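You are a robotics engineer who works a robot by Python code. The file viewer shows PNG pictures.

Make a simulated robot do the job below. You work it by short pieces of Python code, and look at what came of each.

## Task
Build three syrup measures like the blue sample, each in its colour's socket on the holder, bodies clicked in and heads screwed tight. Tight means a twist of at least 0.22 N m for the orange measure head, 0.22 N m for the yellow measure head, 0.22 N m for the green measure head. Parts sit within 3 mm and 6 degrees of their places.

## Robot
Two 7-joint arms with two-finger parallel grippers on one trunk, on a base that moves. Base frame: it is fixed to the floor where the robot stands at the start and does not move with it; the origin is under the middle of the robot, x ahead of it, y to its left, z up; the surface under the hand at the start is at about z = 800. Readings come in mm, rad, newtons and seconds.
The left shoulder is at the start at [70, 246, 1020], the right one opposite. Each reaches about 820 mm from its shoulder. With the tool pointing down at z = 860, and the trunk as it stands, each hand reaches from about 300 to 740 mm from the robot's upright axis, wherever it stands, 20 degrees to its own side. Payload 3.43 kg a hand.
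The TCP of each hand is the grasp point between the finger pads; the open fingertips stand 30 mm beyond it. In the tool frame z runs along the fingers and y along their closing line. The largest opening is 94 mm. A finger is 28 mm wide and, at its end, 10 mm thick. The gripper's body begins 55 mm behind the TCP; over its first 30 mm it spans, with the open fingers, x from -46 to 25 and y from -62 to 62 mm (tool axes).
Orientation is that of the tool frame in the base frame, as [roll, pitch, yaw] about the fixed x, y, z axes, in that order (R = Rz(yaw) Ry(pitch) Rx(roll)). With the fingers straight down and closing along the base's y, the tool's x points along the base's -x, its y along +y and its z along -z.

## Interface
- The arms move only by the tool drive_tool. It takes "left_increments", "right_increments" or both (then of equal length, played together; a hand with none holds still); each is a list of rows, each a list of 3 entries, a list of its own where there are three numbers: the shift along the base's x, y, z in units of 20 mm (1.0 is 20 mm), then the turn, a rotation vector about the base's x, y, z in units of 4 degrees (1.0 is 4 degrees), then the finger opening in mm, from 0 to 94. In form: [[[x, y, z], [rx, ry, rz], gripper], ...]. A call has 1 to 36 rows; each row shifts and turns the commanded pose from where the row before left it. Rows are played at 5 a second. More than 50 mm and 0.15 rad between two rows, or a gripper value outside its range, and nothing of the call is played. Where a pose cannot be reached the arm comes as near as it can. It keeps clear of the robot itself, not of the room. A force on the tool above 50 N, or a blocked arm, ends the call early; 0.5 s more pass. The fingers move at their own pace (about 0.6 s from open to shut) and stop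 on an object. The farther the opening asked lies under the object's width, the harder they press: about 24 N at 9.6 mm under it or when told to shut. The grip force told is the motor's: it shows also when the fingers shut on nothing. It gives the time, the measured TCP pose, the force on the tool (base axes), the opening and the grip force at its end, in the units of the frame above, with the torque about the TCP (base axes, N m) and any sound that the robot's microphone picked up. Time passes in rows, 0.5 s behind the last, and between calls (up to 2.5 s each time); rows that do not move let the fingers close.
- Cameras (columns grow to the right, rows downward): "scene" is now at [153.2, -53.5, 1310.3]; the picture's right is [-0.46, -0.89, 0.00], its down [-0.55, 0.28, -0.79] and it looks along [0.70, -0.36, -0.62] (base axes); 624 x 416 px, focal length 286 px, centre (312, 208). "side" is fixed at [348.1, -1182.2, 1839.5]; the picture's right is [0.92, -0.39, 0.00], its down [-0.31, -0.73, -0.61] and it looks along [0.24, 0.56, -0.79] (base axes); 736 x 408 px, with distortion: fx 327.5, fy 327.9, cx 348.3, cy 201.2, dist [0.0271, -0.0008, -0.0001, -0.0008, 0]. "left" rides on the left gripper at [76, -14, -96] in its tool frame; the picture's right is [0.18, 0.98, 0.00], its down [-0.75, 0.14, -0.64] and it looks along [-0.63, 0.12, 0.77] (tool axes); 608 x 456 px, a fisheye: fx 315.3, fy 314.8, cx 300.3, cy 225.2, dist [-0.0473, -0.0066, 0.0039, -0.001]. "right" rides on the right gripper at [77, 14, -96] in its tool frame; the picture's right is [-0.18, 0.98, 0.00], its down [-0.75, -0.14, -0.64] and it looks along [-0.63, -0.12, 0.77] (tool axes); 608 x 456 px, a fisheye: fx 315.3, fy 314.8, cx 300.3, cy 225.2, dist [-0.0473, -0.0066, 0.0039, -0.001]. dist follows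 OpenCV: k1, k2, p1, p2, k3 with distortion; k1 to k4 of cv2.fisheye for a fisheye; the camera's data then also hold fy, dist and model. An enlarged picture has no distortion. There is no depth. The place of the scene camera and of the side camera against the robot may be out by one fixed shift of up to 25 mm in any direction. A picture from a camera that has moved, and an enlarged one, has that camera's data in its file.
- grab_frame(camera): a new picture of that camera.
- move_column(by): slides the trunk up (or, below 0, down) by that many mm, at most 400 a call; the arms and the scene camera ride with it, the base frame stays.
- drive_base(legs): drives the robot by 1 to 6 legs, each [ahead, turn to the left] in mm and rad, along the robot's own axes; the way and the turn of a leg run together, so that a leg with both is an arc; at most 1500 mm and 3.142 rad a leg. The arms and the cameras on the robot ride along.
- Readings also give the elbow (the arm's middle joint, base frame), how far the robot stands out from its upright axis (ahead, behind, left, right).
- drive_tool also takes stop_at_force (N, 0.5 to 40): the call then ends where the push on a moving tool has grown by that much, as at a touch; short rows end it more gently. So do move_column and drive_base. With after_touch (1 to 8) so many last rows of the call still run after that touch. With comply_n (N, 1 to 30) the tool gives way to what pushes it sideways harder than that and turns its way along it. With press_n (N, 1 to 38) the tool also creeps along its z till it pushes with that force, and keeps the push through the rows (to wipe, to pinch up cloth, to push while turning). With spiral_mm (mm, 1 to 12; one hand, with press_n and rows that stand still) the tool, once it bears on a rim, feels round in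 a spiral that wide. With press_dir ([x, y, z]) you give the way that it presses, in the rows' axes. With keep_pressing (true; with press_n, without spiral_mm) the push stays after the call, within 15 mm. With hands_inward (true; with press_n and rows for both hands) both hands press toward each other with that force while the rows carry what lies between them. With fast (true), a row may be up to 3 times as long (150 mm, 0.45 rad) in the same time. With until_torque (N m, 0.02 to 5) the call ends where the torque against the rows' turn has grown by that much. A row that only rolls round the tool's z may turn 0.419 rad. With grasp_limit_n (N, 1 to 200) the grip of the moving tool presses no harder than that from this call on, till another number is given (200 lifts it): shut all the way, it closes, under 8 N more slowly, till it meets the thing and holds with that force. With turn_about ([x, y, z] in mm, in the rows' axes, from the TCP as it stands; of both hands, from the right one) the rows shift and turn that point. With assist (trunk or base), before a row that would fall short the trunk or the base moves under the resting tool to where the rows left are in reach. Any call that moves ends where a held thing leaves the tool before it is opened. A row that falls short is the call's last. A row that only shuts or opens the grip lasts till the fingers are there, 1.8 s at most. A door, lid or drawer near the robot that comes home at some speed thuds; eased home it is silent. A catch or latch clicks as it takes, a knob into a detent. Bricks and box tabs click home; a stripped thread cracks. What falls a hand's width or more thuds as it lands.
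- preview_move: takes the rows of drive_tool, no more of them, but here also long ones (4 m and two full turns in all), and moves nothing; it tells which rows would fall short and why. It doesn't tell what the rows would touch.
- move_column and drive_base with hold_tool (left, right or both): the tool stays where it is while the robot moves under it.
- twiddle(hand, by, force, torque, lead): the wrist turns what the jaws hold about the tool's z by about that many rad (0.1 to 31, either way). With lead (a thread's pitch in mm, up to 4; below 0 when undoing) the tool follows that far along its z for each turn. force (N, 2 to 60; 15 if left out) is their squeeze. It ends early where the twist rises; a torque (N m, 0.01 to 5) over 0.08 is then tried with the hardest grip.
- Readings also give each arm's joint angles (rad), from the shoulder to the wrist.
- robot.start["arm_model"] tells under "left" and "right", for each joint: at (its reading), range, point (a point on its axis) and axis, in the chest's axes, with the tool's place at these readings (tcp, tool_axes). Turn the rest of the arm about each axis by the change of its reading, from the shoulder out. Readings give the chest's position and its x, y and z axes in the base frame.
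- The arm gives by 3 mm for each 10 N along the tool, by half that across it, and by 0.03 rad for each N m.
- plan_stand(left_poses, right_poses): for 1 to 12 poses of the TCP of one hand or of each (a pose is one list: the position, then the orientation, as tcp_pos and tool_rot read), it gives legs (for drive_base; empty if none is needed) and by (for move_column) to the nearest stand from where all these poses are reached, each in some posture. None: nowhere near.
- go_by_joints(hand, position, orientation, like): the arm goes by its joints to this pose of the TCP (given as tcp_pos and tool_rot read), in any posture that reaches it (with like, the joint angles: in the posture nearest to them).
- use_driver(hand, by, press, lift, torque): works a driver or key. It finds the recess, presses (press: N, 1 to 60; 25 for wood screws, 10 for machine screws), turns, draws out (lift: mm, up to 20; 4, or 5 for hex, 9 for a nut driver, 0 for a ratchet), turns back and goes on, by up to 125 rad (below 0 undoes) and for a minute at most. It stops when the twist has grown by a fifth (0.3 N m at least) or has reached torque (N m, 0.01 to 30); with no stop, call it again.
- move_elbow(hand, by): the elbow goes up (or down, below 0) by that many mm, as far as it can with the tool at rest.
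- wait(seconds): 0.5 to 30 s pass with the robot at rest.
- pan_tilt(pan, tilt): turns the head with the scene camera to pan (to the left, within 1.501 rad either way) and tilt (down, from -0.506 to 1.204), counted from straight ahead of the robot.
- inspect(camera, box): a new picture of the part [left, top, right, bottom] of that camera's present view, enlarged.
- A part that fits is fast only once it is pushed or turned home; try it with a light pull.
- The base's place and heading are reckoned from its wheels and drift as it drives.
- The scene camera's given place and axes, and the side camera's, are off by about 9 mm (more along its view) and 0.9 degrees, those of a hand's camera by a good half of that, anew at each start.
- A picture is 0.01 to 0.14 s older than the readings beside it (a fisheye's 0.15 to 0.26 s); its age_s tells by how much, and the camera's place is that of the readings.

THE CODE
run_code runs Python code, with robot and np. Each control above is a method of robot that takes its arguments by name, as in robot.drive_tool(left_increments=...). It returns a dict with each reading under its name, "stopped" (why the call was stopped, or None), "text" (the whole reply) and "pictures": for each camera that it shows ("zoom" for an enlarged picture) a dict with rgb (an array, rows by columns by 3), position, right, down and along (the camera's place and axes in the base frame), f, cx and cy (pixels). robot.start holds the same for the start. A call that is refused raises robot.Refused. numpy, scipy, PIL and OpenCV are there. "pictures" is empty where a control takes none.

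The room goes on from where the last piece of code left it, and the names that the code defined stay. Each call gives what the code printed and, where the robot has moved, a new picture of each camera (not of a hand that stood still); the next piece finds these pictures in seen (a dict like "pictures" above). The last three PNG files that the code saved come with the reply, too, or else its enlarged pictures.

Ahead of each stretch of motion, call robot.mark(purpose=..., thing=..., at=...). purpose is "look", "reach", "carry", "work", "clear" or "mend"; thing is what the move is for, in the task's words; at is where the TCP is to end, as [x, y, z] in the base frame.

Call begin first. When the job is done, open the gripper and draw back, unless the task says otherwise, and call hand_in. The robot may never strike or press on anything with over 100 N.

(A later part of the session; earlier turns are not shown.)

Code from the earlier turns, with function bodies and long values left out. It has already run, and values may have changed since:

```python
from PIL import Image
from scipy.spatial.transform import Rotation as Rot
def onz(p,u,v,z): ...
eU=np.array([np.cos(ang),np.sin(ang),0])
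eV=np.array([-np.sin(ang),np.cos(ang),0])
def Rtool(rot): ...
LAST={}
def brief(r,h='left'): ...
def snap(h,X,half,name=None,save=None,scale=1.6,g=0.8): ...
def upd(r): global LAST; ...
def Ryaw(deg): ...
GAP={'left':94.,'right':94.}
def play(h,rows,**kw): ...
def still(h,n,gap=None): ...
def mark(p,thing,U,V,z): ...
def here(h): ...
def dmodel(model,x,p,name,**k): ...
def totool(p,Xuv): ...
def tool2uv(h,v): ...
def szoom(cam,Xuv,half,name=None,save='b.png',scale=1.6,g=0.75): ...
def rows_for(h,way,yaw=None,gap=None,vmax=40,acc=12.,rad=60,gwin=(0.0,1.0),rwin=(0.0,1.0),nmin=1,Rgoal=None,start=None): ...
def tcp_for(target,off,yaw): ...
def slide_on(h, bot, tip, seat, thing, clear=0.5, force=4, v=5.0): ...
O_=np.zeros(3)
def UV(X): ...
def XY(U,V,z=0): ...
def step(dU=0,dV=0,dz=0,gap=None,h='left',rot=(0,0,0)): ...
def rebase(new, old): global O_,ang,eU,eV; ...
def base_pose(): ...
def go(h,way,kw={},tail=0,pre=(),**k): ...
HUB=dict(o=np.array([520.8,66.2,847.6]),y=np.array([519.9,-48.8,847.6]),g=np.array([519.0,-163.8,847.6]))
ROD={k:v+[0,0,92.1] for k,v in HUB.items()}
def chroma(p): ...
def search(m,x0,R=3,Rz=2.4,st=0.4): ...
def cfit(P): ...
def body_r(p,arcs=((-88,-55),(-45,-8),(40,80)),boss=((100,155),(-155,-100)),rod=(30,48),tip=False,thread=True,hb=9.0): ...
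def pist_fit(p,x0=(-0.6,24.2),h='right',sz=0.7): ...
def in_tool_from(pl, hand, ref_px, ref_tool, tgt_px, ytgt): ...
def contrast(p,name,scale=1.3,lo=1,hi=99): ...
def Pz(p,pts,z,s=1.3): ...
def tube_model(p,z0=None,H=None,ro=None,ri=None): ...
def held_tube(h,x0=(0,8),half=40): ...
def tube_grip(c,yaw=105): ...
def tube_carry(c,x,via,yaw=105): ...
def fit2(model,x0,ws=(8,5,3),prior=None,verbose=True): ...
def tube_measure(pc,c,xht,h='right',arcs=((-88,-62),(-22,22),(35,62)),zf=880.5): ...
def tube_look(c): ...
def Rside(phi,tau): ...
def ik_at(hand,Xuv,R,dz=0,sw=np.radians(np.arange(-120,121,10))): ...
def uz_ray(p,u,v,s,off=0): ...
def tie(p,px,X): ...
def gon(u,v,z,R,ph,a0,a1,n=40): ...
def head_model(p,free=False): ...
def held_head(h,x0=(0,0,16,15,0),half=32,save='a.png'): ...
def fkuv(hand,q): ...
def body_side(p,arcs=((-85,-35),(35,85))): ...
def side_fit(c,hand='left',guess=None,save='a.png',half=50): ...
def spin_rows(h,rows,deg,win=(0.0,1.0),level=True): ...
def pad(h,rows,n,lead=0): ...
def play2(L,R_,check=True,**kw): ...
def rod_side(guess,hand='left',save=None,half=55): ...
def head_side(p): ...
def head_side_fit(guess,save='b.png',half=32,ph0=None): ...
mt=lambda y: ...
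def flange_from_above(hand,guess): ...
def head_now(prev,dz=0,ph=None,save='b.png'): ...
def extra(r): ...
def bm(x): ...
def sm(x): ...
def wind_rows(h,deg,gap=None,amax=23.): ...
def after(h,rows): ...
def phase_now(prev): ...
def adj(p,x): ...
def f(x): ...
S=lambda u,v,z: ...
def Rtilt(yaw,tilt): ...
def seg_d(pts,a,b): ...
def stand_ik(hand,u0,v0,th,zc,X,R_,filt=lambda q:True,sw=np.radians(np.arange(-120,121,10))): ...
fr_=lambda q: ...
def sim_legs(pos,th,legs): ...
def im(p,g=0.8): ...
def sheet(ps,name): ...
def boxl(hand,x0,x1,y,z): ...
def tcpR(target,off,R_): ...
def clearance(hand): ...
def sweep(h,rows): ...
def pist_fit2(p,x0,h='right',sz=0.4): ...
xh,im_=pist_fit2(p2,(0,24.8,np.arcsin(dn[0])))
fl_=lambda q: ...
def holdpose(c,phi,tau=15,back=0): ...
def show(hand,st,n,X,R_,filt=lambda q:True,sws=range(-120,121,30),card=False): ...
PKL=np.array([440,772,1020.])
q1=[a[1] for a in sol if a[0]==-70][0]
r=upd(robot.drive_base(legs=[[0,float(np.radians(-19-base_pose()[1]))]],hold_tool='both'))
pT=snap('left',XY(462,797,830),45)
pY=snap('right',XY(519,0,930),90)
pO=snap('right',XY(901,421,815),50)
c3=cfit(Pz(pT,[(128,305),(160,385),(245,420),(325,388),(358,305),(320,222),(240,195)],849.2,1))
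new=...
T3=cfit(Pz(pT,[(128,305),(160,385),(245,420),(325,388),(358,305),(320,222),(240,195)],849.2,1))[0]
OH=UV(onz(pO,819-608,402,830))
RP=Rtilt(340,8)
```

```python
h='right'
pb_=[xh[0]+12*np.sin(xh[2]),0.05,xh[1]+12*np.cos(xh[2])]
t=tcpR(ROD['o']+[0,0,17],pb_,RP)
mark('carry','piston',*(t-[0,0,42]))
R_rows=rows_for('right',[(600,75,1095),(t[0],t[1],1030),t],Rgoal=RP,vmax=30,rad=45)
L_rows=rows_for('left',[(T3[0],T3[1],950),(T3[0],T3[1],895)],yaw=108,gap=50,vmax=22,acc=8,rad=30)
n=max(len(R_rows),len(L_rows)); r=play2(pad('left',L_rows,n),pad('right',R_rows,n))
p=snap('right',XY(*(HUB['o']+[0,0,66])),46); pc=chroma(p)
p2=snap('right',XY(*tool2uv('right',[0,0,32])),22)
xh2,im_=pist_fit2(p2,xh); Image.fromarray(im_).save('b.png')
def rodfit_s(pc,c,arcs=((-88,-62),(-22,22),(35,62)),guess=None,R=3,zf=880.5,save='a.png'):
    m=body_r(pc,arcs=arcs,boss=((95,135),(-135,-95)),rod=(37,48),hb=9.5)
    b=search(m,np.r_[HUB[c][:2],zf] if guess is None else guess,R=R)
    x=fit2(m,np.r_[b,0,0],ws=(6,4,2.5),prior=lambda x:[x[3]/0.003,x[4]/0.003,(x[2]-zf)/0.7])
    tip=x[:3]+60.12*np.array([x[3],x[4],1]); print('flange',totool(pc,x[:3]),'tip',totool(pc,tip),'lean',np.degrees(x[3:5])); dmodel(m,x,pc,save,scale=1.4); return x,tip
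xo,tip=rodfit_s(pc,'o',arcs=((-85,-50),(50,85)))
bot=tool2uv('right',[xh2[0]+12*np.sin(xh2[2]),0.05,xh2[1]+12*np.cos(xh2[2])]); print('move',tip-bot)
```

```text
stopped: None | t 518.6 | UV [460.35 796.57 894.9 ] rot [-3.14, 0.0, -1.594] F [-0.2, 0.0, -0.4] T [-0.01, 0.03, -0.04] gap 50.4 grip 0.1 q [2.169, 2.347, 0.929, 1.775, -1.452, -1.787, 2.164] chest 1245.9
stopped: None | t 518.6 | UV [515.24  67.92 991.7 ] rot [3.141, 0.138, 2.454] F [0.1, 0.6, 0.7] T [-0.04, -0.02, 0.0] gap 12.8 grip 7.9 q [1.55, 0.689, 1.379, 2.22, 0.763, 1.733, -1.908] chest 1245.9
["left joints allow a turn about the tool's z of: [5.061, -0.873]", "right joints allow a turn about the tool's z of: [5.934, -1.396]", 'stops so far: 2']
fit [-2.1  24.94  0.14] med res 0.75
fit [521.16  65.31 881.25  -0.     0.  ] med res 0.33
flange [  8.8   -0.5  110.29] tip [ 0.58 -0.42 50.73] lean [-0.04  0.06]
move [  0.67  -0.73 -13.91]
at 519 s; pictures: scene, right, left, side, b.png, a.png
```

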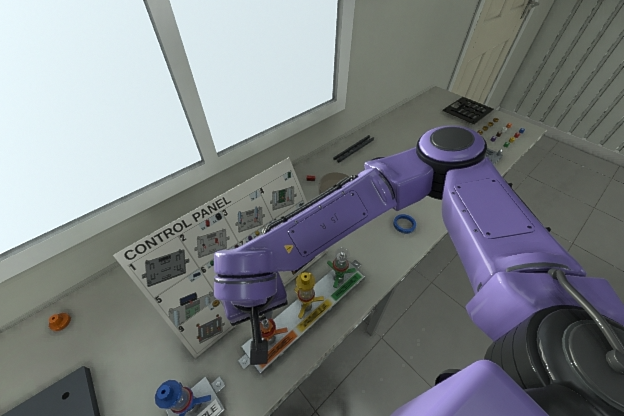

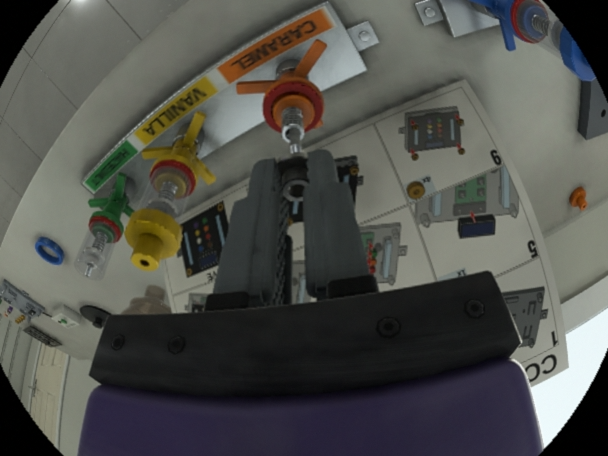

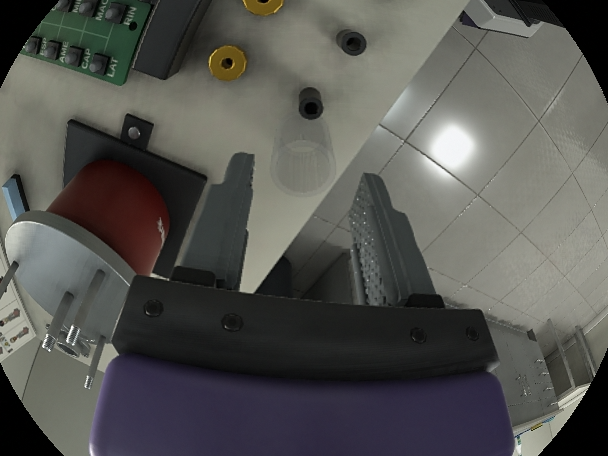

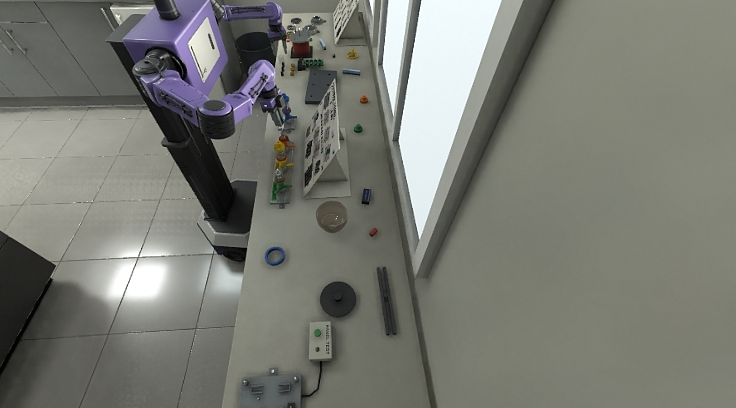

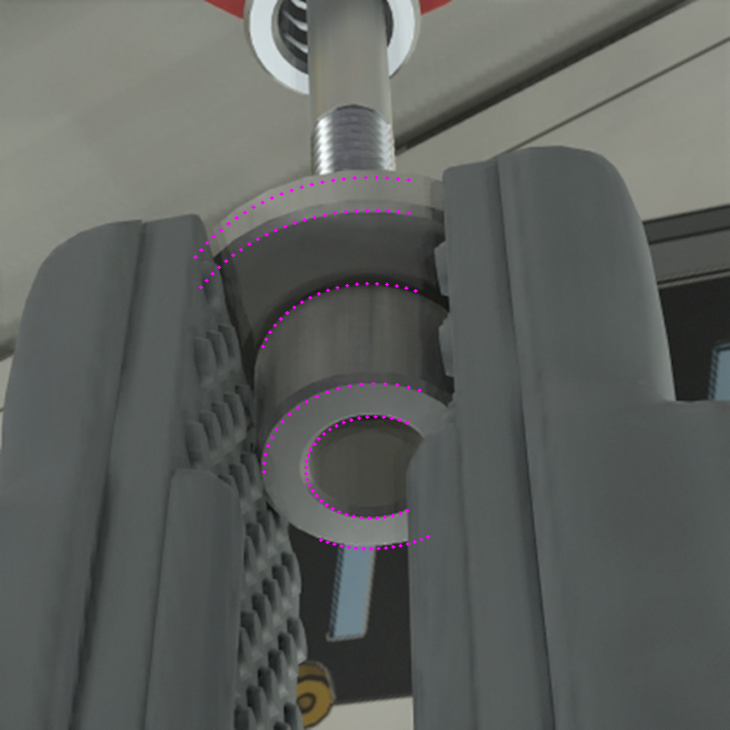

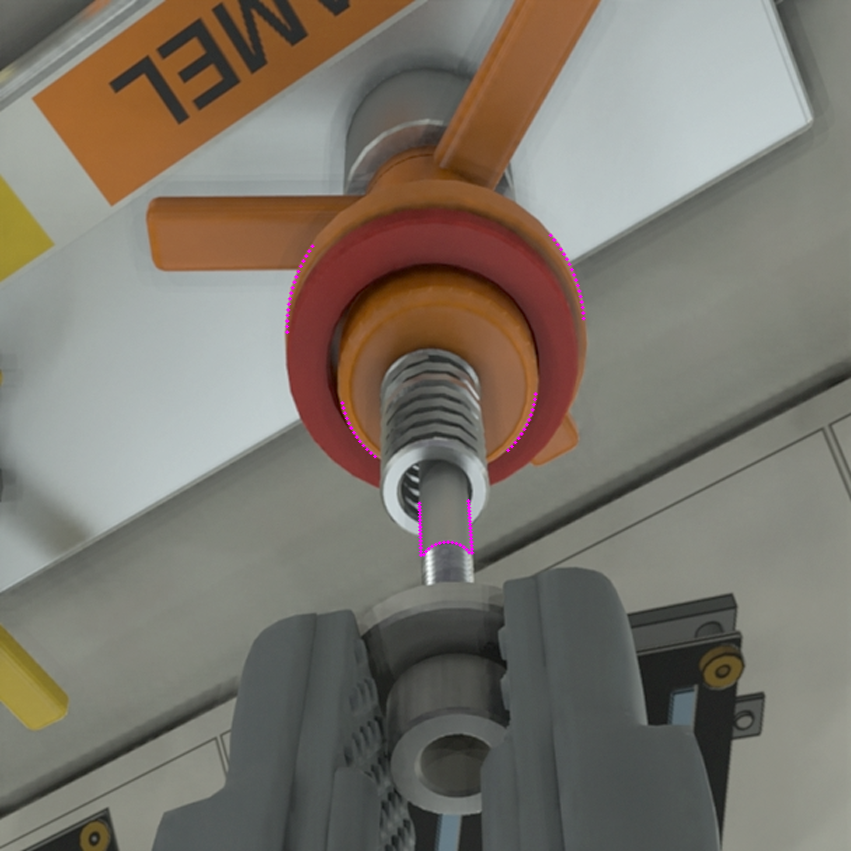

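```python
r=slide_on('right',bot,tip,xo[:3]+34.5*np.array([xo[3],xo[4],1]),'piston',clear=1.0)
p=snap('right',XY(*tool2uv('right',[0,0,32])),30,save='b.png',scale=1.2)
h='left'; xt=tube_look(T3); h='right'
```

```text
stopped: stopped in row 9 (right hand): the force on the tool changed by as much as was asked; the commanded pose now lies on the row's line, as far along as the tool got | t 521.0 | UV [515.98  65.53 967.2 ] rot [3.141, 0.14, 2.454] F [-0.5, 1.6, 0.6] T [-0.04, -0.01, -0.02] gap 12.6 grip 7.5 q [1.511, 0.681, 1.337, 2.196, 0.724, 1.682, -1.883] chest 1245.8
    ["right joints allow a turn about the tool's z of: [6.109, -1.396]", 'stops so far: 2', "stopped in row 9 (right hand): the force on the tool changed by as much as was asked; the commanded pose now lies on the row's line, as far along as the tool got"]
went [  0.74  -2.39 -24.5 ] planned [  0.69  -0.76 -38.53]
fit [461.25 795.93 800.97] med res 0.16
[ 0.99 -0.59 44.83]
at 521 s; pictures: scene, right, side, b.png, a.png
```

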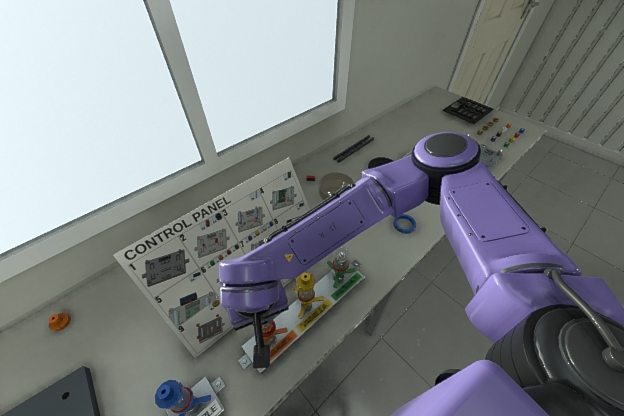

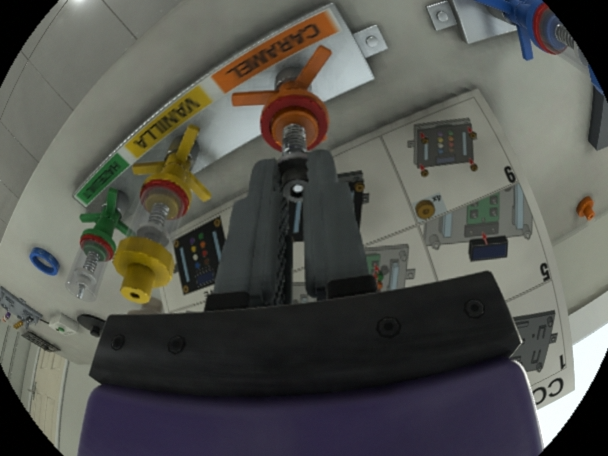

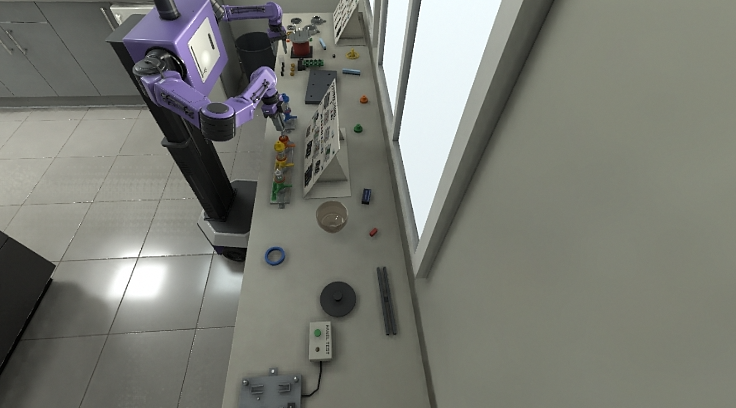

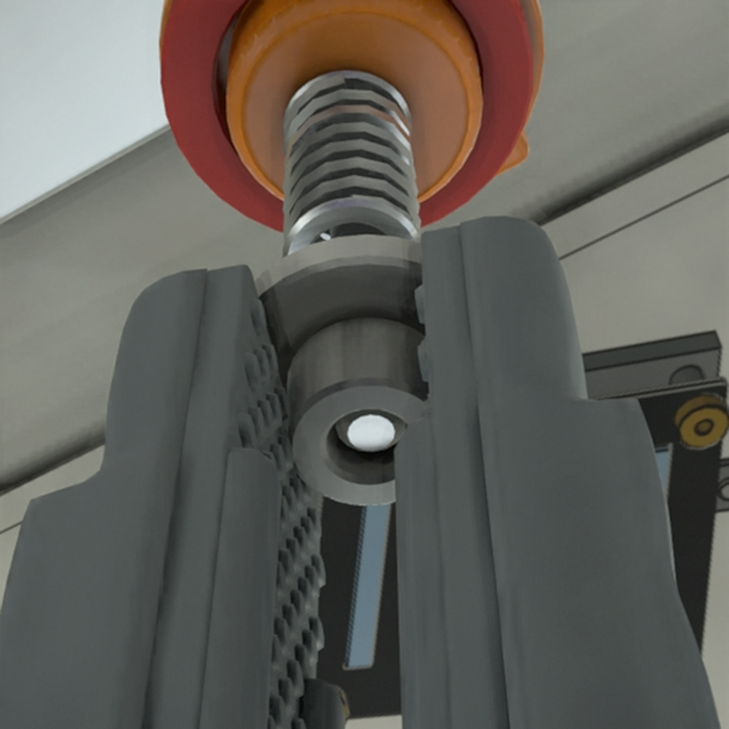

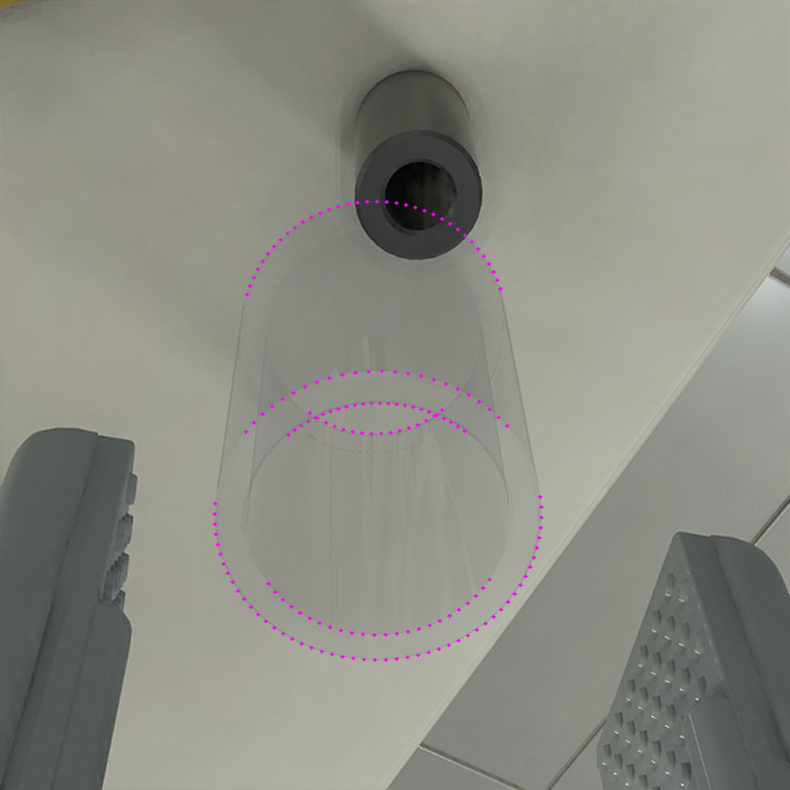

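```python
P=here('right'); mark('carry','piston',*(P+[-0.5,0.8,-14]))
r=play('right',[step(-0.5,0.8,-0.5,h='right')]+[step(0,0,-z,h='right') for z in (3,4,3.5,2,1)],stop_at_force=5); print('went',here('right')-P)
p=snap('right',XY(*tool2uv('right',[0,0,32])),30,save='a.png',scale=1.2)
```

```text
stopped: None | t 522.5 | UV [514.25  66.83 953.6 ] rot [3.141, 0.14, 2.455] F [0.7, 0.2, 0.3] T [-0.02, 0.03, -0.01] gap 12.6 grip 8.0 q [1.491, 0.674, 1.316, 2.185, 0.702, 1.658, -1.866] chest 1245.9
    ["right joints allow a turn about the tool's z of: [6.283, -1.396]", 'stops so far: 2']
went [ -1.73   1.3  -13.6 ]
at 522 s; pictures: scene, right, side, a.png
```

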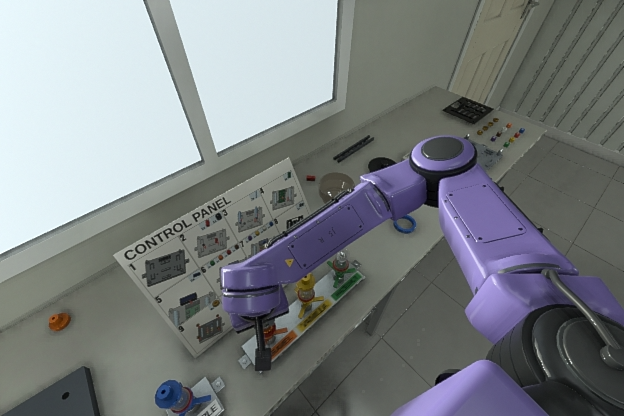

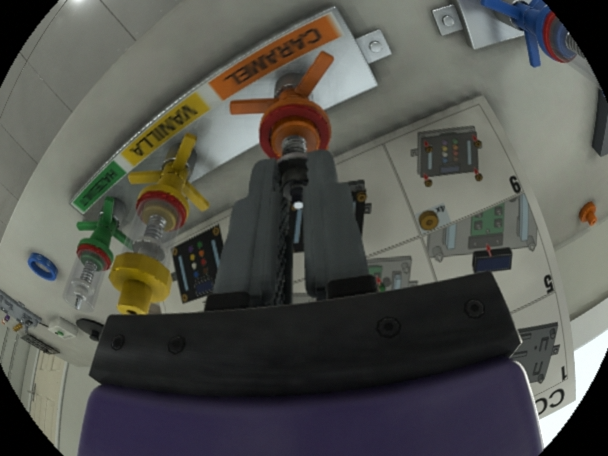

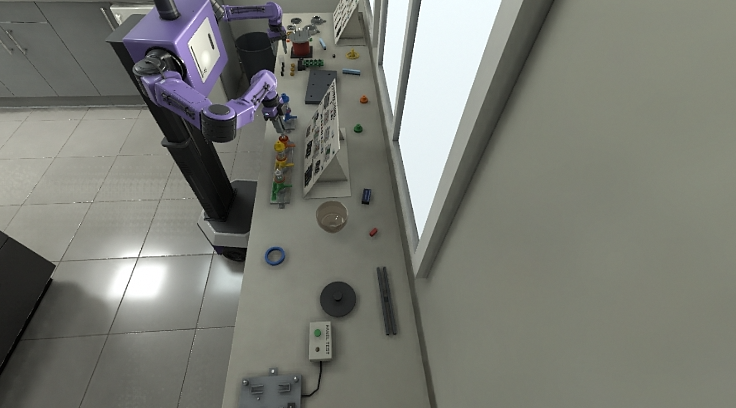

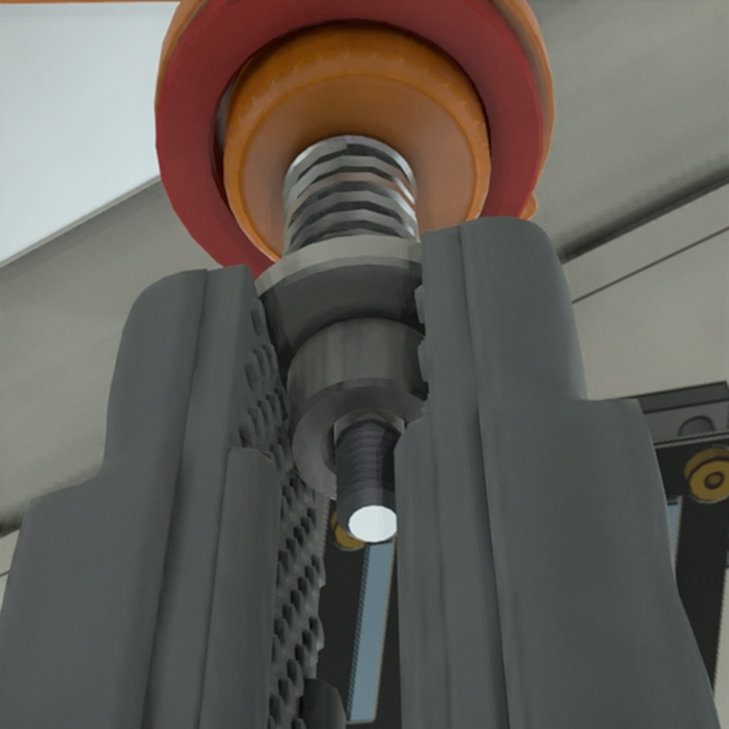

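```python
u0,v0=base_pose()[0]; OC=(521,65); GC=(517.5,-166)
for st in ((u0,v0,-33,1160),):
    print(st)
    for phi in (5,20): show('right',st,'hold o %d'%phi,*holdpose(OC,phi),sws=(60,90,120),filt=lambda q:q[5]>0)
    show('right',st,'hold o pre',*holdpose(OC,15,back=90),sws=(60,90,120),filt=lambda q:q[5]>0)
    show('right',st,'hold g',*holdpose(GC,-10),sws=(60,90,120),filt=lambda q:q[5]>0)
    show('right',st,'hold g pre',*holdpose(GC,-10,back=90),sws=(60,90,120),filt=lambda q:q[5]>0)
    show('left',st,'oh',(898,421,833),Rtilt(40,5),fl_,(-90,-60,-30)); show('left',st,'o',(521,64,975),Ryaw(120),fl_,(-90,-60,-30)); show('left',st,'oH',(521,64,1030),Ryaw(120),fl_,(-90,-60,-30))
    show('left',st,'gh',(851,199,832),Ryaw(60),fl_,(-100,-90,-60,-30),True); show('left',st,'g',(517,-167,965),Ryaw(120),fl_,(-90,-60,-30)); show('left',st,'gH',(517,-167,1020),Ryaw(120),fl_,(-90,-60,-30))
```

```text
(np.float64(154.318065287156), np.float64(204.0438128772757), -33, 1160)
    hold o 5 [(60, [1.7, 0.0, 0.7, 2.2, -0.8, 1.7, 1.8]), (90, [1.3, 0.4, 1.0, 2.2, -0.9, 1.5, 1.5]), (120, [0.8, 0.5, 1.4, 2.2, -0.9, 1.2, 1.2])]
    hold o 20 [(60, [1.7, 0.2, 0.7, 2.2, -0.9, 1.3, 1.9]), (90, [1.3, 0.5, 1.0, 2.2, -0.9, 1.0, 1.6]), (120, [0.7, 0.7, 1.6, 2.2, -0.7, 0.7, 1.1])]
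    hold o pre [(60, [1.8, 0.3, 0.5, 2.5, -1.1, 1.7, 1.8]), (90, [1.4, 0.7, 0.8, 2.5, -1.1, 1.3, 1.5]), (120, [0.7, 0.9, 1.4, 2.5, -1.0, 0.9, 1.2])]
    hold g [(60, [1.7, 0.7, 0.6, 2.2, -0.9, 1.3, 1.9]), (90, [1.1, 1.0, 1.3, 2.2, -0.9, 1.0, 1.6]), (120, [0.2, 0.9, 2.2, 2.2, -0.7, 0.7, 1.1])]
    hold g pre [(60, [1.8, 0.9, 0.4, 2.4, -1.1, 1.4, 1.8]), (90, [1.0, 1.3, 1.2, 2.4, -1.0, 1.1, 1.6]), (120, [2.9, 2.1, -0.6, 2.4, -0.8, 0.7, 1.2])]
    oh [(-90, [0.9, 1.2, 2.0, 1.1, -1.3, -1.6, 1.7]), (-60, [1.8, 1.2, 0.8, 1.1, -1.0, -1.2, 1.5]), (-30, [2.0, 0.9, 0.1, 1.1, -0.5, -1.0, 1.3])]
    o [(-90, [1.6, 0.7, 1.6, 2.1, -0.9, -1.9, -1.6]), (-60, [2.2, 0.6, 1.0, 2.1, -0.9, -1.4, -1.9]), (-30, [2.6, 0.2, 0.7, 2.1, -0.5, -0.9, -2.3])]
    oH [(-90, [1.7, 0.7, 1.7, 2.1, -0.7, -2.1, -1.5]), (-60, [2.2, 0.6, 1.1, 2.1, -0.7, -1.5, -1.9]), (-30, [2.7, 0.3, 0.7, 2.1, -0.4, -1.1, -2.3])]
    gh [(-100, [1.1, 0.9, 1.9, 1.2, -1.3, -1.7, 2.5], 65), (-90, [1.3, 0.9, 1.7, 1.2, -1.2, -1.6, 2.4], 64), (-60, [1.7, 0.8, 0.9, 1.2, -0.9, -1.3, 2.3], 57), (-30, [1.9, 0.5, 0.3, 1.2, -0.4, -1.0, 2.0], 48)]
    g [(-90, [1.6, -0.1, 1.6, 1.1, -1.0, -1.9, -1.8]), (-60, [1.8, -0.2, 1.2, 1.1, -0.6, -1.6, -2.0]), (-30, [2.1, -0.3, 0.8, 1.1, -0.2, -1.3, -2.3])]
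    gH [(-90, [1.6, -0.1, 1.6, 1.1, -0.9, -2.0, -1.8]), (-60, [1.9, -0.2, 1.2, 1.1, -0.5, -1.7, -2.0]), (-30, [2.2, -0.3, 0.8, 1.1, -0.1, -1.5, -2.2])]
at 522 s; pictures: none, as the robot has not moved
```

```python
P=here('right'); g=tcp_for(xt,[0,0,10],108)
mark('reach','clear tube',*g)
L_rows=rows_for('left',[g+[0,0,22],g],gap=45,vmax=14,acc=7,rad=10,gwin=(0.3,1))+[step(gap=g_) for g_ in (40,35,30,30)]
GAP['right']=28; R_rows=still('right',2,28)+rows_for('right',[(P[0]-3,P[1]+1,1000),(475,45,1040)],gap=60,vmax=24,acc=9,rad=30,gwin=(0.3,1)); GAP['right']=9.5
n=max(len(R_rows),len(L_rows)); r=play2(pad('left',L_rows,n),pad('right',R_rows,n))
xht,p,m=held_tube('left',(0,10)); dmodel(m,xht,p,'a.png',scale=1.3)
p=snap('right',XY(*(HUB['o']+[0,0,60])),50,save='b.png',scale=1.2)
```

```text
stopped: None | t 525.0 | UV [460.99 794.15 859.6 ] rot [3.14, -0.002, -1.593] F [-0.1, -0.3, -0.2] T [0.01, -0.04, 0.01] gap 34.6 grip 9.8 q [2.203, 2.337, 0.831, 1.712, -1.52, -1.681, 2.114] chest 1244.8
stopped: None | t 525.0 | UV [ 476.28   45.19 1040.3 ] rot [-3.14, 0.142, 2.458] F [0.0, -0.7, 0.6] T [-0.04, -0.04, -0.03] gap 59.5 grip 0.2 q [1.67, 0.824, 1.422, 2.407, 0.853, 1.813, -1.916] chest 1244.8
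["left joints allow a turn about the tool's z of: [5.061, -0.873]", "right joints allow a turn about the tool's z of: [5.76, -1.222]", 'stops so far: 2']
fit [ 0.35  9.93 -0.  ] med res 0.28
at 525 s; pictures: scene, right, left, side, a.png, b.png
```

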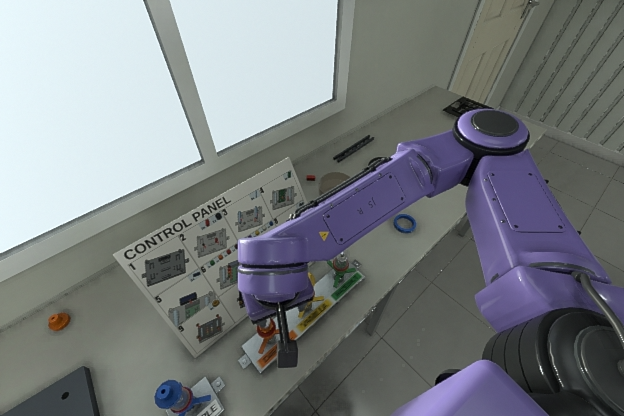

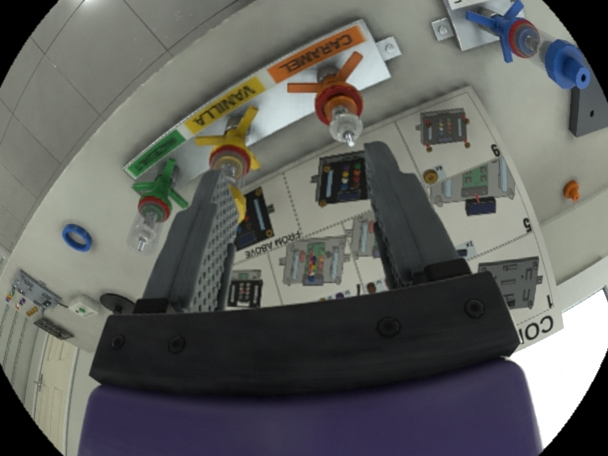

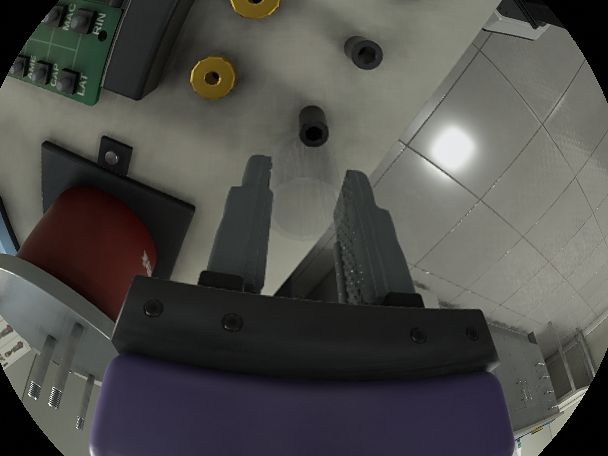

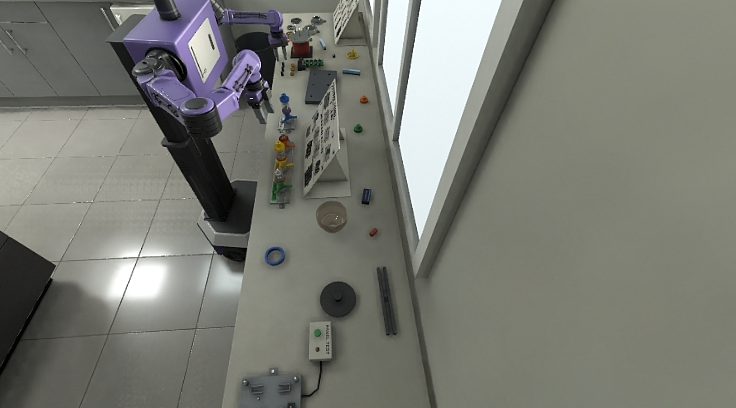

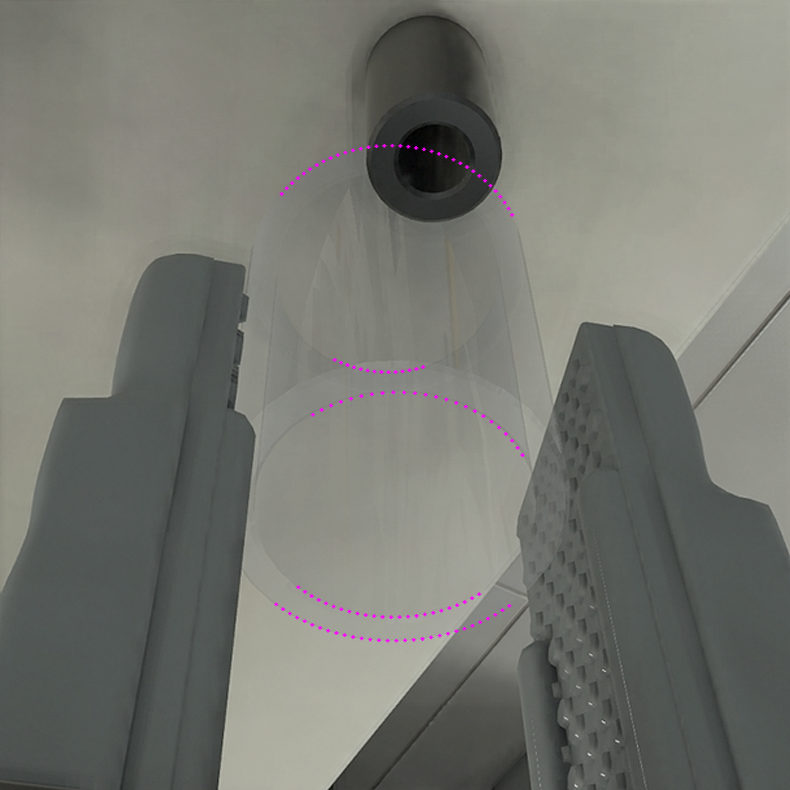

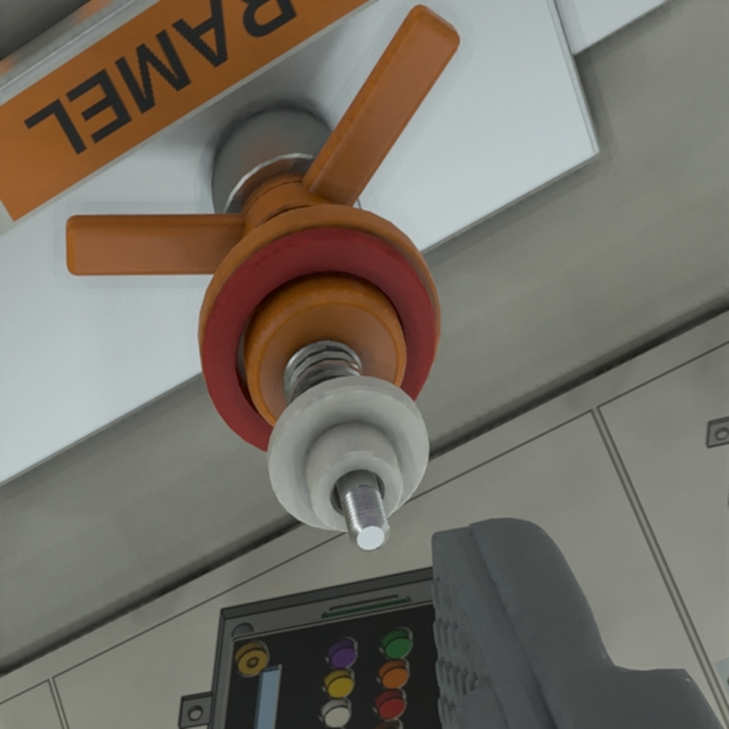

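```python
P=here('left'); mark('carry','clear tube',521,65,943)
go('left',[(P[0],P[1],975)],vmax=26,acc=9)
r=upd(robot.drive_base(legs=[[0,float(np.radians(-35-base_pose()[1]))]])); brief(r,'left'); brief(r,'right'); print(base_pose(),extra(r))
pY=snap('right',XY(519,-50,930),130); pO=snap('left',XY(901,421,815),50); pS=snap('left',XY(523,262,930),70)
sheet([pY],'a.png'); sheet([pO,pS],'b.png')
```

```text
stopped: None | t 526.9 | UV [460.52 795.78 975.2 ] rot [-3.139, -0.001, -1.594] F [-0.2, 0.1, -0.2] T [-0.01, 0.01, 0.0] gap 34.6 grip 9.5 q [2.028, 2.307, 1.159, 1.871, -1.241, -1.951, 2.285] chest 1251.5
    ["left joints allow a turn about the tool's z of: [5.411, -0.698]", 'stops so far: 2']
   elbow [ 141.38  690.47 1164.5 ]
stopped: None | t 528.8 | UV [696.9  590.03 975.6 ] rot [-3.14, -0.001, -2.068] F [0.2, 0.9, -0.3] T [-0.01, -0.01, 0.02] gap 34.6 grip 9.9 q [2.025, 2.307, 1.159, 1.871, -1.241, -1.946, 2.285] chest 1251.5
stopped: None | t 528.8 | UV [ 368.09  -84.1  1039.7 ] rot [-3.138, 0.139, 1.975] F [0.3, 0.1, -0.7] T [-0.01, 0.01, 0.01] gap 59.5 grip 0.1 q [1.656, 0.82, 1.407, 2.407, 0.833, 1.805, -1.899] chest 1251.5
(array([155.29, 204.28]), np.float64(-35.25619330682532)) ['clock: 528.8', 'stops so far: 2']
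Traceback (most recent call last):
  File "code206", line 5, in <module>
    pY=snap('right',XY(519,-50,930),130); pO=snap('left',XY(901,421,815),50); pS=snap('left',XY(523,262,930),70)
                                                                                 ~~~~^^^^^^^^^^^^^^^^^^^^^^^^^^^
  File "code21", line 14, in snap
    p=hcam(h,robot.inspect(camera=h,box=[float(b) for b in box])['pictures']['zoom'])
             ~~~~~~~~~~~~~^^^^^^^^^^^^^^^^^^^^^^^^^^^^^^^^^^^^^^
Refused: -79.67340613336181 is not a number from 0 to 456
at 529 s; pictures: scene, right, left, side, 698_zoom.png, 699_zoom.png
```

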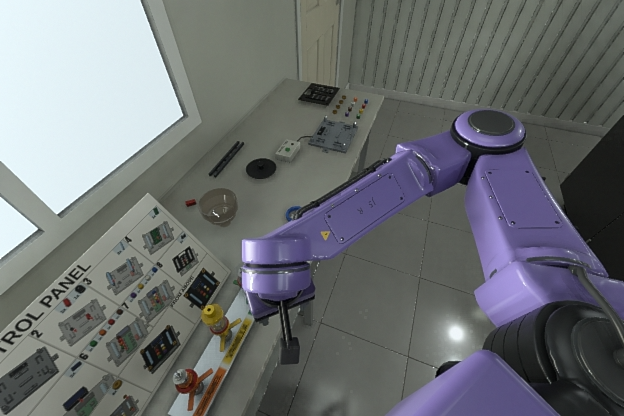

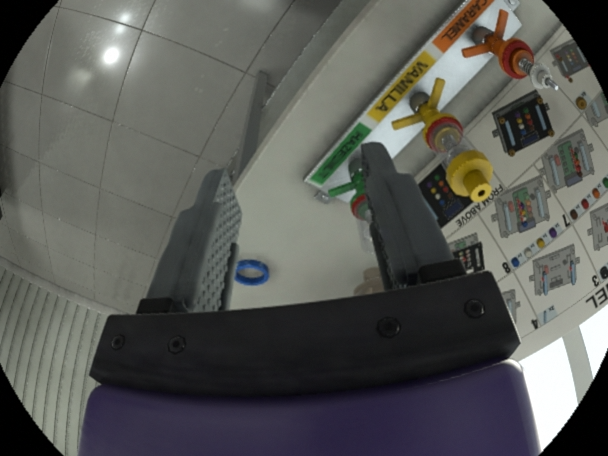

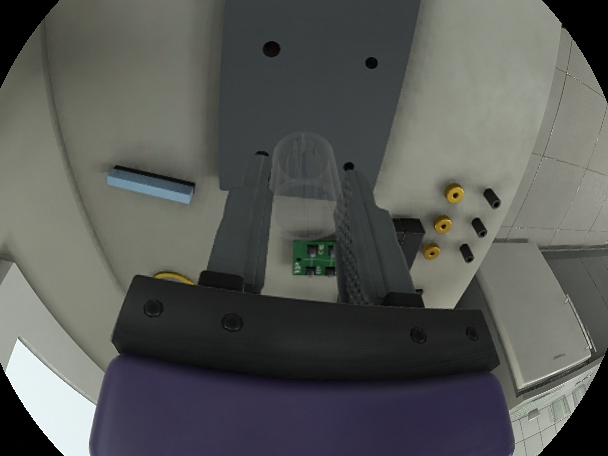

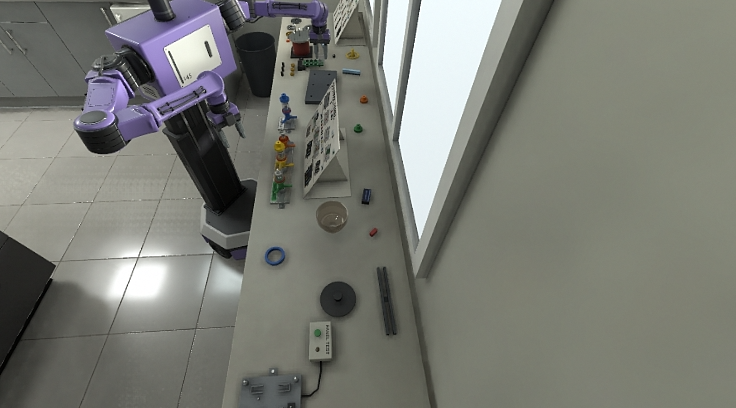

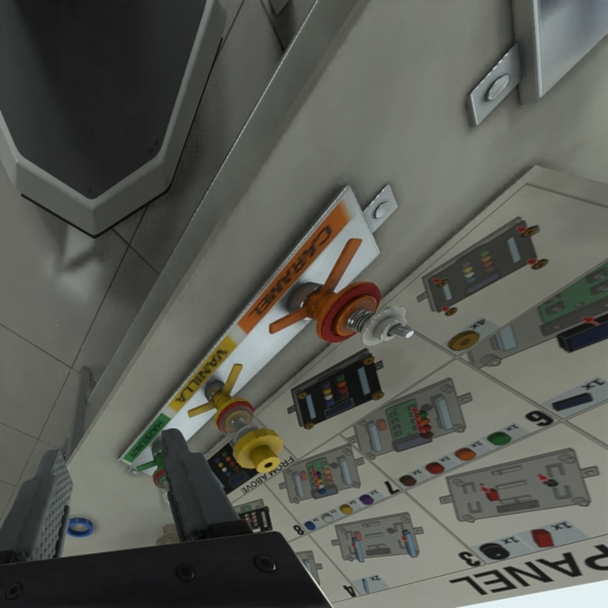

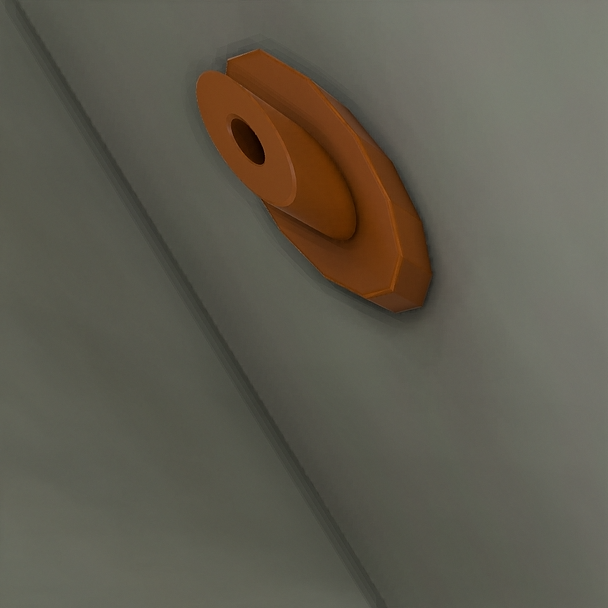

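```python
new=[UV(onz(pY,409,334,940))[:2],UV(onz(pY,266,466,965.5))[:2],UV(onz(pO,247,139,830))[:2]]; print(np.array(new).round(1))
rebase(new,[(521,65),(520,-50),(900.3,419.3)]); E=np.stack([eU,eV,[0,0,1.]])
HUB['o']=np.array([521,65,847.6]); HUB['y']=np.array([519.6,-50,847.6]); HUB['g']=np.array([517.6,-165.5,847.6])
for c in 'oyg': ROD[c]=HUB[c]+[0,0,92.1]
TOP={'o':941,'y':967,'g':941}
def hand_pts(h,gap,held=None):
    g=gap/2; P=[(x,s*y,z) for s in(1,-1) for x in(-14,0,14) for y,zs in((g,(31,10,-20,-50)),(g+11,(31,15)),(g+16,(10,-20,-50))) for z in zs]
    P+=[(x,y,z) for x in(-25,0,25) for y in(-55,-25,0,25,55) for z in(-55,-90)]+[(-46,y,z) for y in(-22,22) for z in(-58,-90)]
    cy=14 if h=='right' else -14; P+=[(80+a,cy+b,-100+c) for a in(-18,18) for b in(-18,18) for c in(-18,18)]
    P+=[(r*np.cos(a),r*np.sin(a),z) for r,z in((38,-120),(50,-165),(52,-200)) for a in np.arange(0,6.28,0.785)]
    if held is not None: P+=[(held[0]*np.cos(a),held[0]*np.sin(a),held[1]) for a in np.arange(0,6.28,0.785)]
    return np.array(P,float)
def traj(h,rows):
    T=np.array(LAST[h+'_tcp_pos']); R_=Rtool(LAST[h+'_tool_rot']); out=[]
    for a,b,c in rows:
        T=T+np.array(a)*20; R_=Rot.from_rotvec(np.radians(np.array(b)*4)).as_matrix()@R_; out.append((T,R_,c))
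    return out
def clear_report(h,rows,held=None,skip=()):
    D={}; sh=fkuv(h,LAST[h+'_joint angles'])[2][1]; ws=[]
    for T,R_,c in traj(h,rows):
        Q=(T+hand_pts(h,c,held)@R_.T-O_)@E.T; ws.append(np.linalg.norm(UV(T-190*R_[:,2])-sh))
        def put(k,d): D[k]=min(D.get(k,1e9),float(np.min(d)))
        for k,cc,top in [(k,HUB[k],TOP[k]) for k in 'oyg']+[('sample',(523,261),967)]:
            if k in skip: continue
            rr=np.hypot(Q[:,0]-cc[0],Q[:,1]-cc[1]); put(k,np.minimum(np.hypot(np.maximum(rr-21,0),np.maximum(Q[:,2]-top,0)),np.hypot(np.maximum(rr-48,0),np.maximum(Q[:,2]-850,0))))
        put('table',np.hypot(np.maximum(405-Q[:,0],0),np.maximum(Q[:,2]-800,0)))
        s=np.clip(((Q[:,0]-602)*150+(Q[:,2]-803)*260)/(150**2+260**2),0,1); put('card',np.sqrt((Q[:,0]-602-150*s)**2+(Q[:,2]-803-260*s)**2+np.maximum(np.abs(Q[:,1]-3)-211,0)**2))
        put('frame',np.hypot(np.maximum(956-Q[:,0],0),np.maximum(948-Q[:,2],0)))
    return {k:round(v) for k,v in D.items()},'wrist-shoulder',round(min(ws)),round(max(ws))
def hands_gap(L,R_):
    d=1e9
    for (T1,R1,c1),(T2,R2,c2) in zip(traj('left',L),traj('right',R_)):
        A=T1+hand_pts('left',c1)@R1.T; B=T2+hand_pts('right',c2)@R2.T; d=min(d,np.linalg.norm(A[:,None]-B[None],axis=2).min())
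    return round(d)
PREo,RHo=holdpose(HUB['o'],15,back=95); print(PREo,here('right'),here('left'))
R_rows=rows_for('right',[(400,-50,965),PREo],Rgoal=RHo,vmax=20,acc=6,rad=60)
YTB=90
t=tcp_for(HUB['o']+[0,0,32+46],[xht[0]+49*xht[2],0.05,xht[1]+49.2],YTB)
L_rows=rows_for('left',[(660,400,1030),(590,170,1045),(t[0]+2,t[1]+15,1036),(t[0],t[1],1014),t],yaw=YTB,vmax=34,rad=45)
n=max(len(R_rows),len(L_rows)); print(len(L_rows),len(R_rows)); L_rows=pad('left',L_rows,n,lead=n-len(L_rows)); R_rows=pad('right',R_rows,n)
print(clear_report('left',L_rows,(17.4,59),skip='o'),clear_report('right',R_rows),hands_gap(L_rows,R_rows))
print(robot.preview_move(left_increments=L_rows,right_increments=R_rows)['text'])
```

```text
[[520.5  63.5]
 [516.8 -53. ]
 [903.4 415.4]]
rebased by 0.51 [ 1.47 -2.96] residual [[0.4, 0.2], [-1.2, -1.4], [0.9, 1.2]]
[419.3   37.75 905.21] [ 370.29  -83.78 1039.7 ] [693.08 593.25 975.6 ]
21 29
({'y': 77, 'g': 168, 'sample': 56, 'table': 117, 'card': 71, 'frame': 205}, 'wrist-shoulder', 285, 419) ({'o': 50, 'y': 45, 'g': 113, 'sample': 154, 'table': 84, 'card': 167, 'frame': 493}, 'wrist-shoulder', 284, 344) 65
left hand would fall short: row 18, 19, 20, 21, 22, 23, 24, 25, 26, 27, 29 (row 18: joint 3, 7 at its end (1 is at the shoulder); short by 5.0 mm and 0.0 rad; another posture of the arm reaches the last pose; with assist the robot looks for a place from which the rows are in reach)
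at 529 s; pictures: scene, side
```

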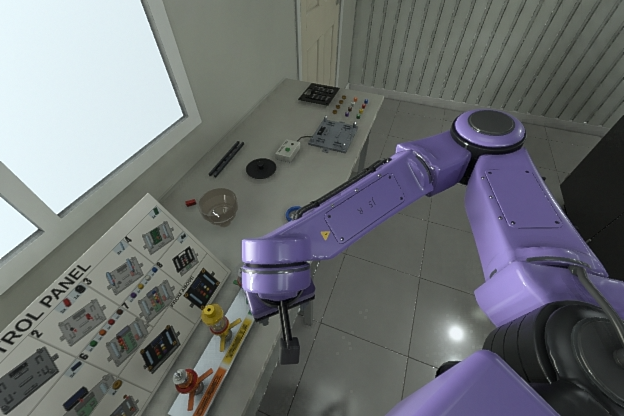

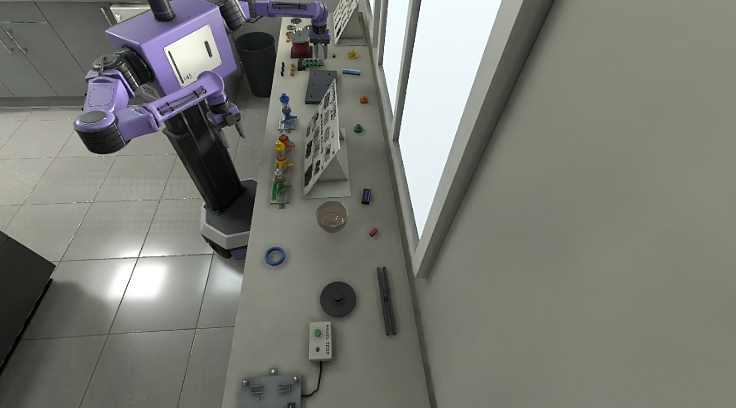

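```python
YTB=5
R_rows=rows_for('right',[(400,-50,965),PREo],Rgoal=RHo,vmax=20,acc=6,rad=60)
t=tcp_for(HUB['o']+[0,0,32+46],[xht[0]+49*xht[2],0.05,xht[1]+49.2],YTB)
L_rows=rows_for('left',[(660,400,1030),(590,170,1045),(t[0]+2,t[1]+15,1036),(t[0],t[1],1014),t],yaw=YTB,vmax=28,rad=45,rwin=(0,0.8))
n=max(len(R_rows),len(L_rows)); print(len(L_rows),len(R_rows)); L_rows=pad('left',L_rows,n,lead=n-len(L_rows)); R_rows=pad('right',R_rows,n)
print(clear_report('left',L_rows,(17.4,59),skip='o'),clear_report('right',R_rows),hands_gap(L_rows,R_rows))
print(robot.preview_move(left_increments=L_rows,right_increments=R_rows)['text'])
```

```text
24 29
({'y': 63, 'g': 181, 'sample': 55, 'table': 117, 'card': 71, 'frame': 205}, 'wrist-shoulder', 285, 419) ({'o': 50, 'y': 45, 'g': 113, 'sample': 154, 'table': 84, 'card': 167, 'frame': 493}, 'wrist-shoulder', 284, 344) 69
every row is in reach
at 529 s; pictures: scene, side
```

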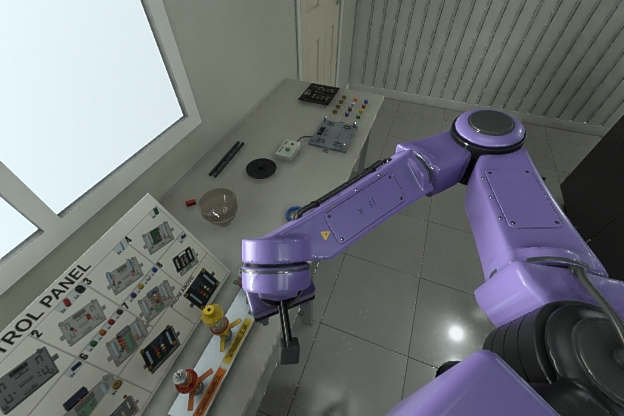

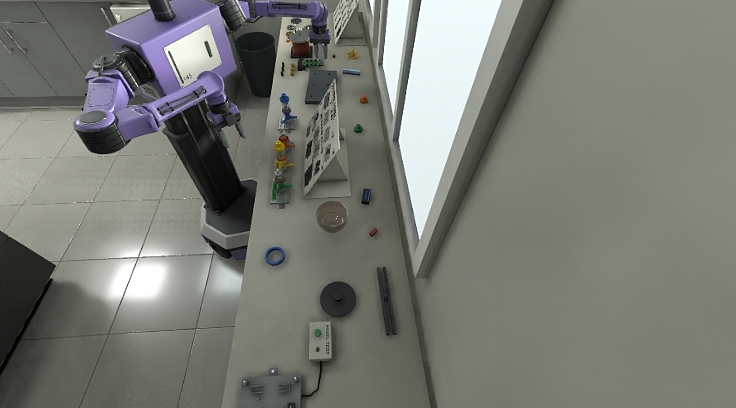

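```python
mark('carry','clear tube',*(t-[0,0,42]))
r=play2(L_rows,R_rows,check=False)
p=snap('left',XY(*(HUB['o']+[0,0,66])),46); pc=chroma(p)
xo,dsc,xht2=tube_measure(pc,'o',xht,h='left',arcs=((-88,-72),(-30,30),(72,88)))
pr=snap('right',XY(521,65,905),55,save='b.png',scale=1.3)
```

```text
stopped: None | t 535.1 | UV [520.05  64.18 985.8 ] rot [-3.141, 0.002, 2.881] F [-0.4, 0.3, -0.2] T [0.01, 0.02, -0.01] gap 34.6 grip 10.0 q [1.784, 0.665, 1.126, 2.145, -1.185, -1.445, 2.559] chest 1251.4
stopped: None | t 535.1 | UV [418.39  37.98 906.  ] rot [-3.141, -1.304, -0.088] F [0.2, -0.3, -0.9] T [0.01, 0.0, -0.01] gap 59.5 grip 0.0 q [-0.393, 0.581, 2.353, 2.182, -0.288, 0.236, 0.269] chest 1251.4
["left joints allow a turn about the tool's z of: [5.76, -1.745]", "right joints allow a turn about the tool's z of: [3.84, -4.538]", 'stops so far: 2']
fit [520.32  63.24 880.86  -0.     0.  ] med res 0.29
fit [521.19  63.21] med res 0.38
fit [ 1.    9.45 -0.02] med res 0.44
flange [  0.02  -0.9  104.94] lean [-0.02  0.2 ] disc [-0.92 -1.02 67.74] tube foot 0.21830621583070076 58.646566178668756
at 535 s; pictures: scene, right, left, side, a.png, b.png
```

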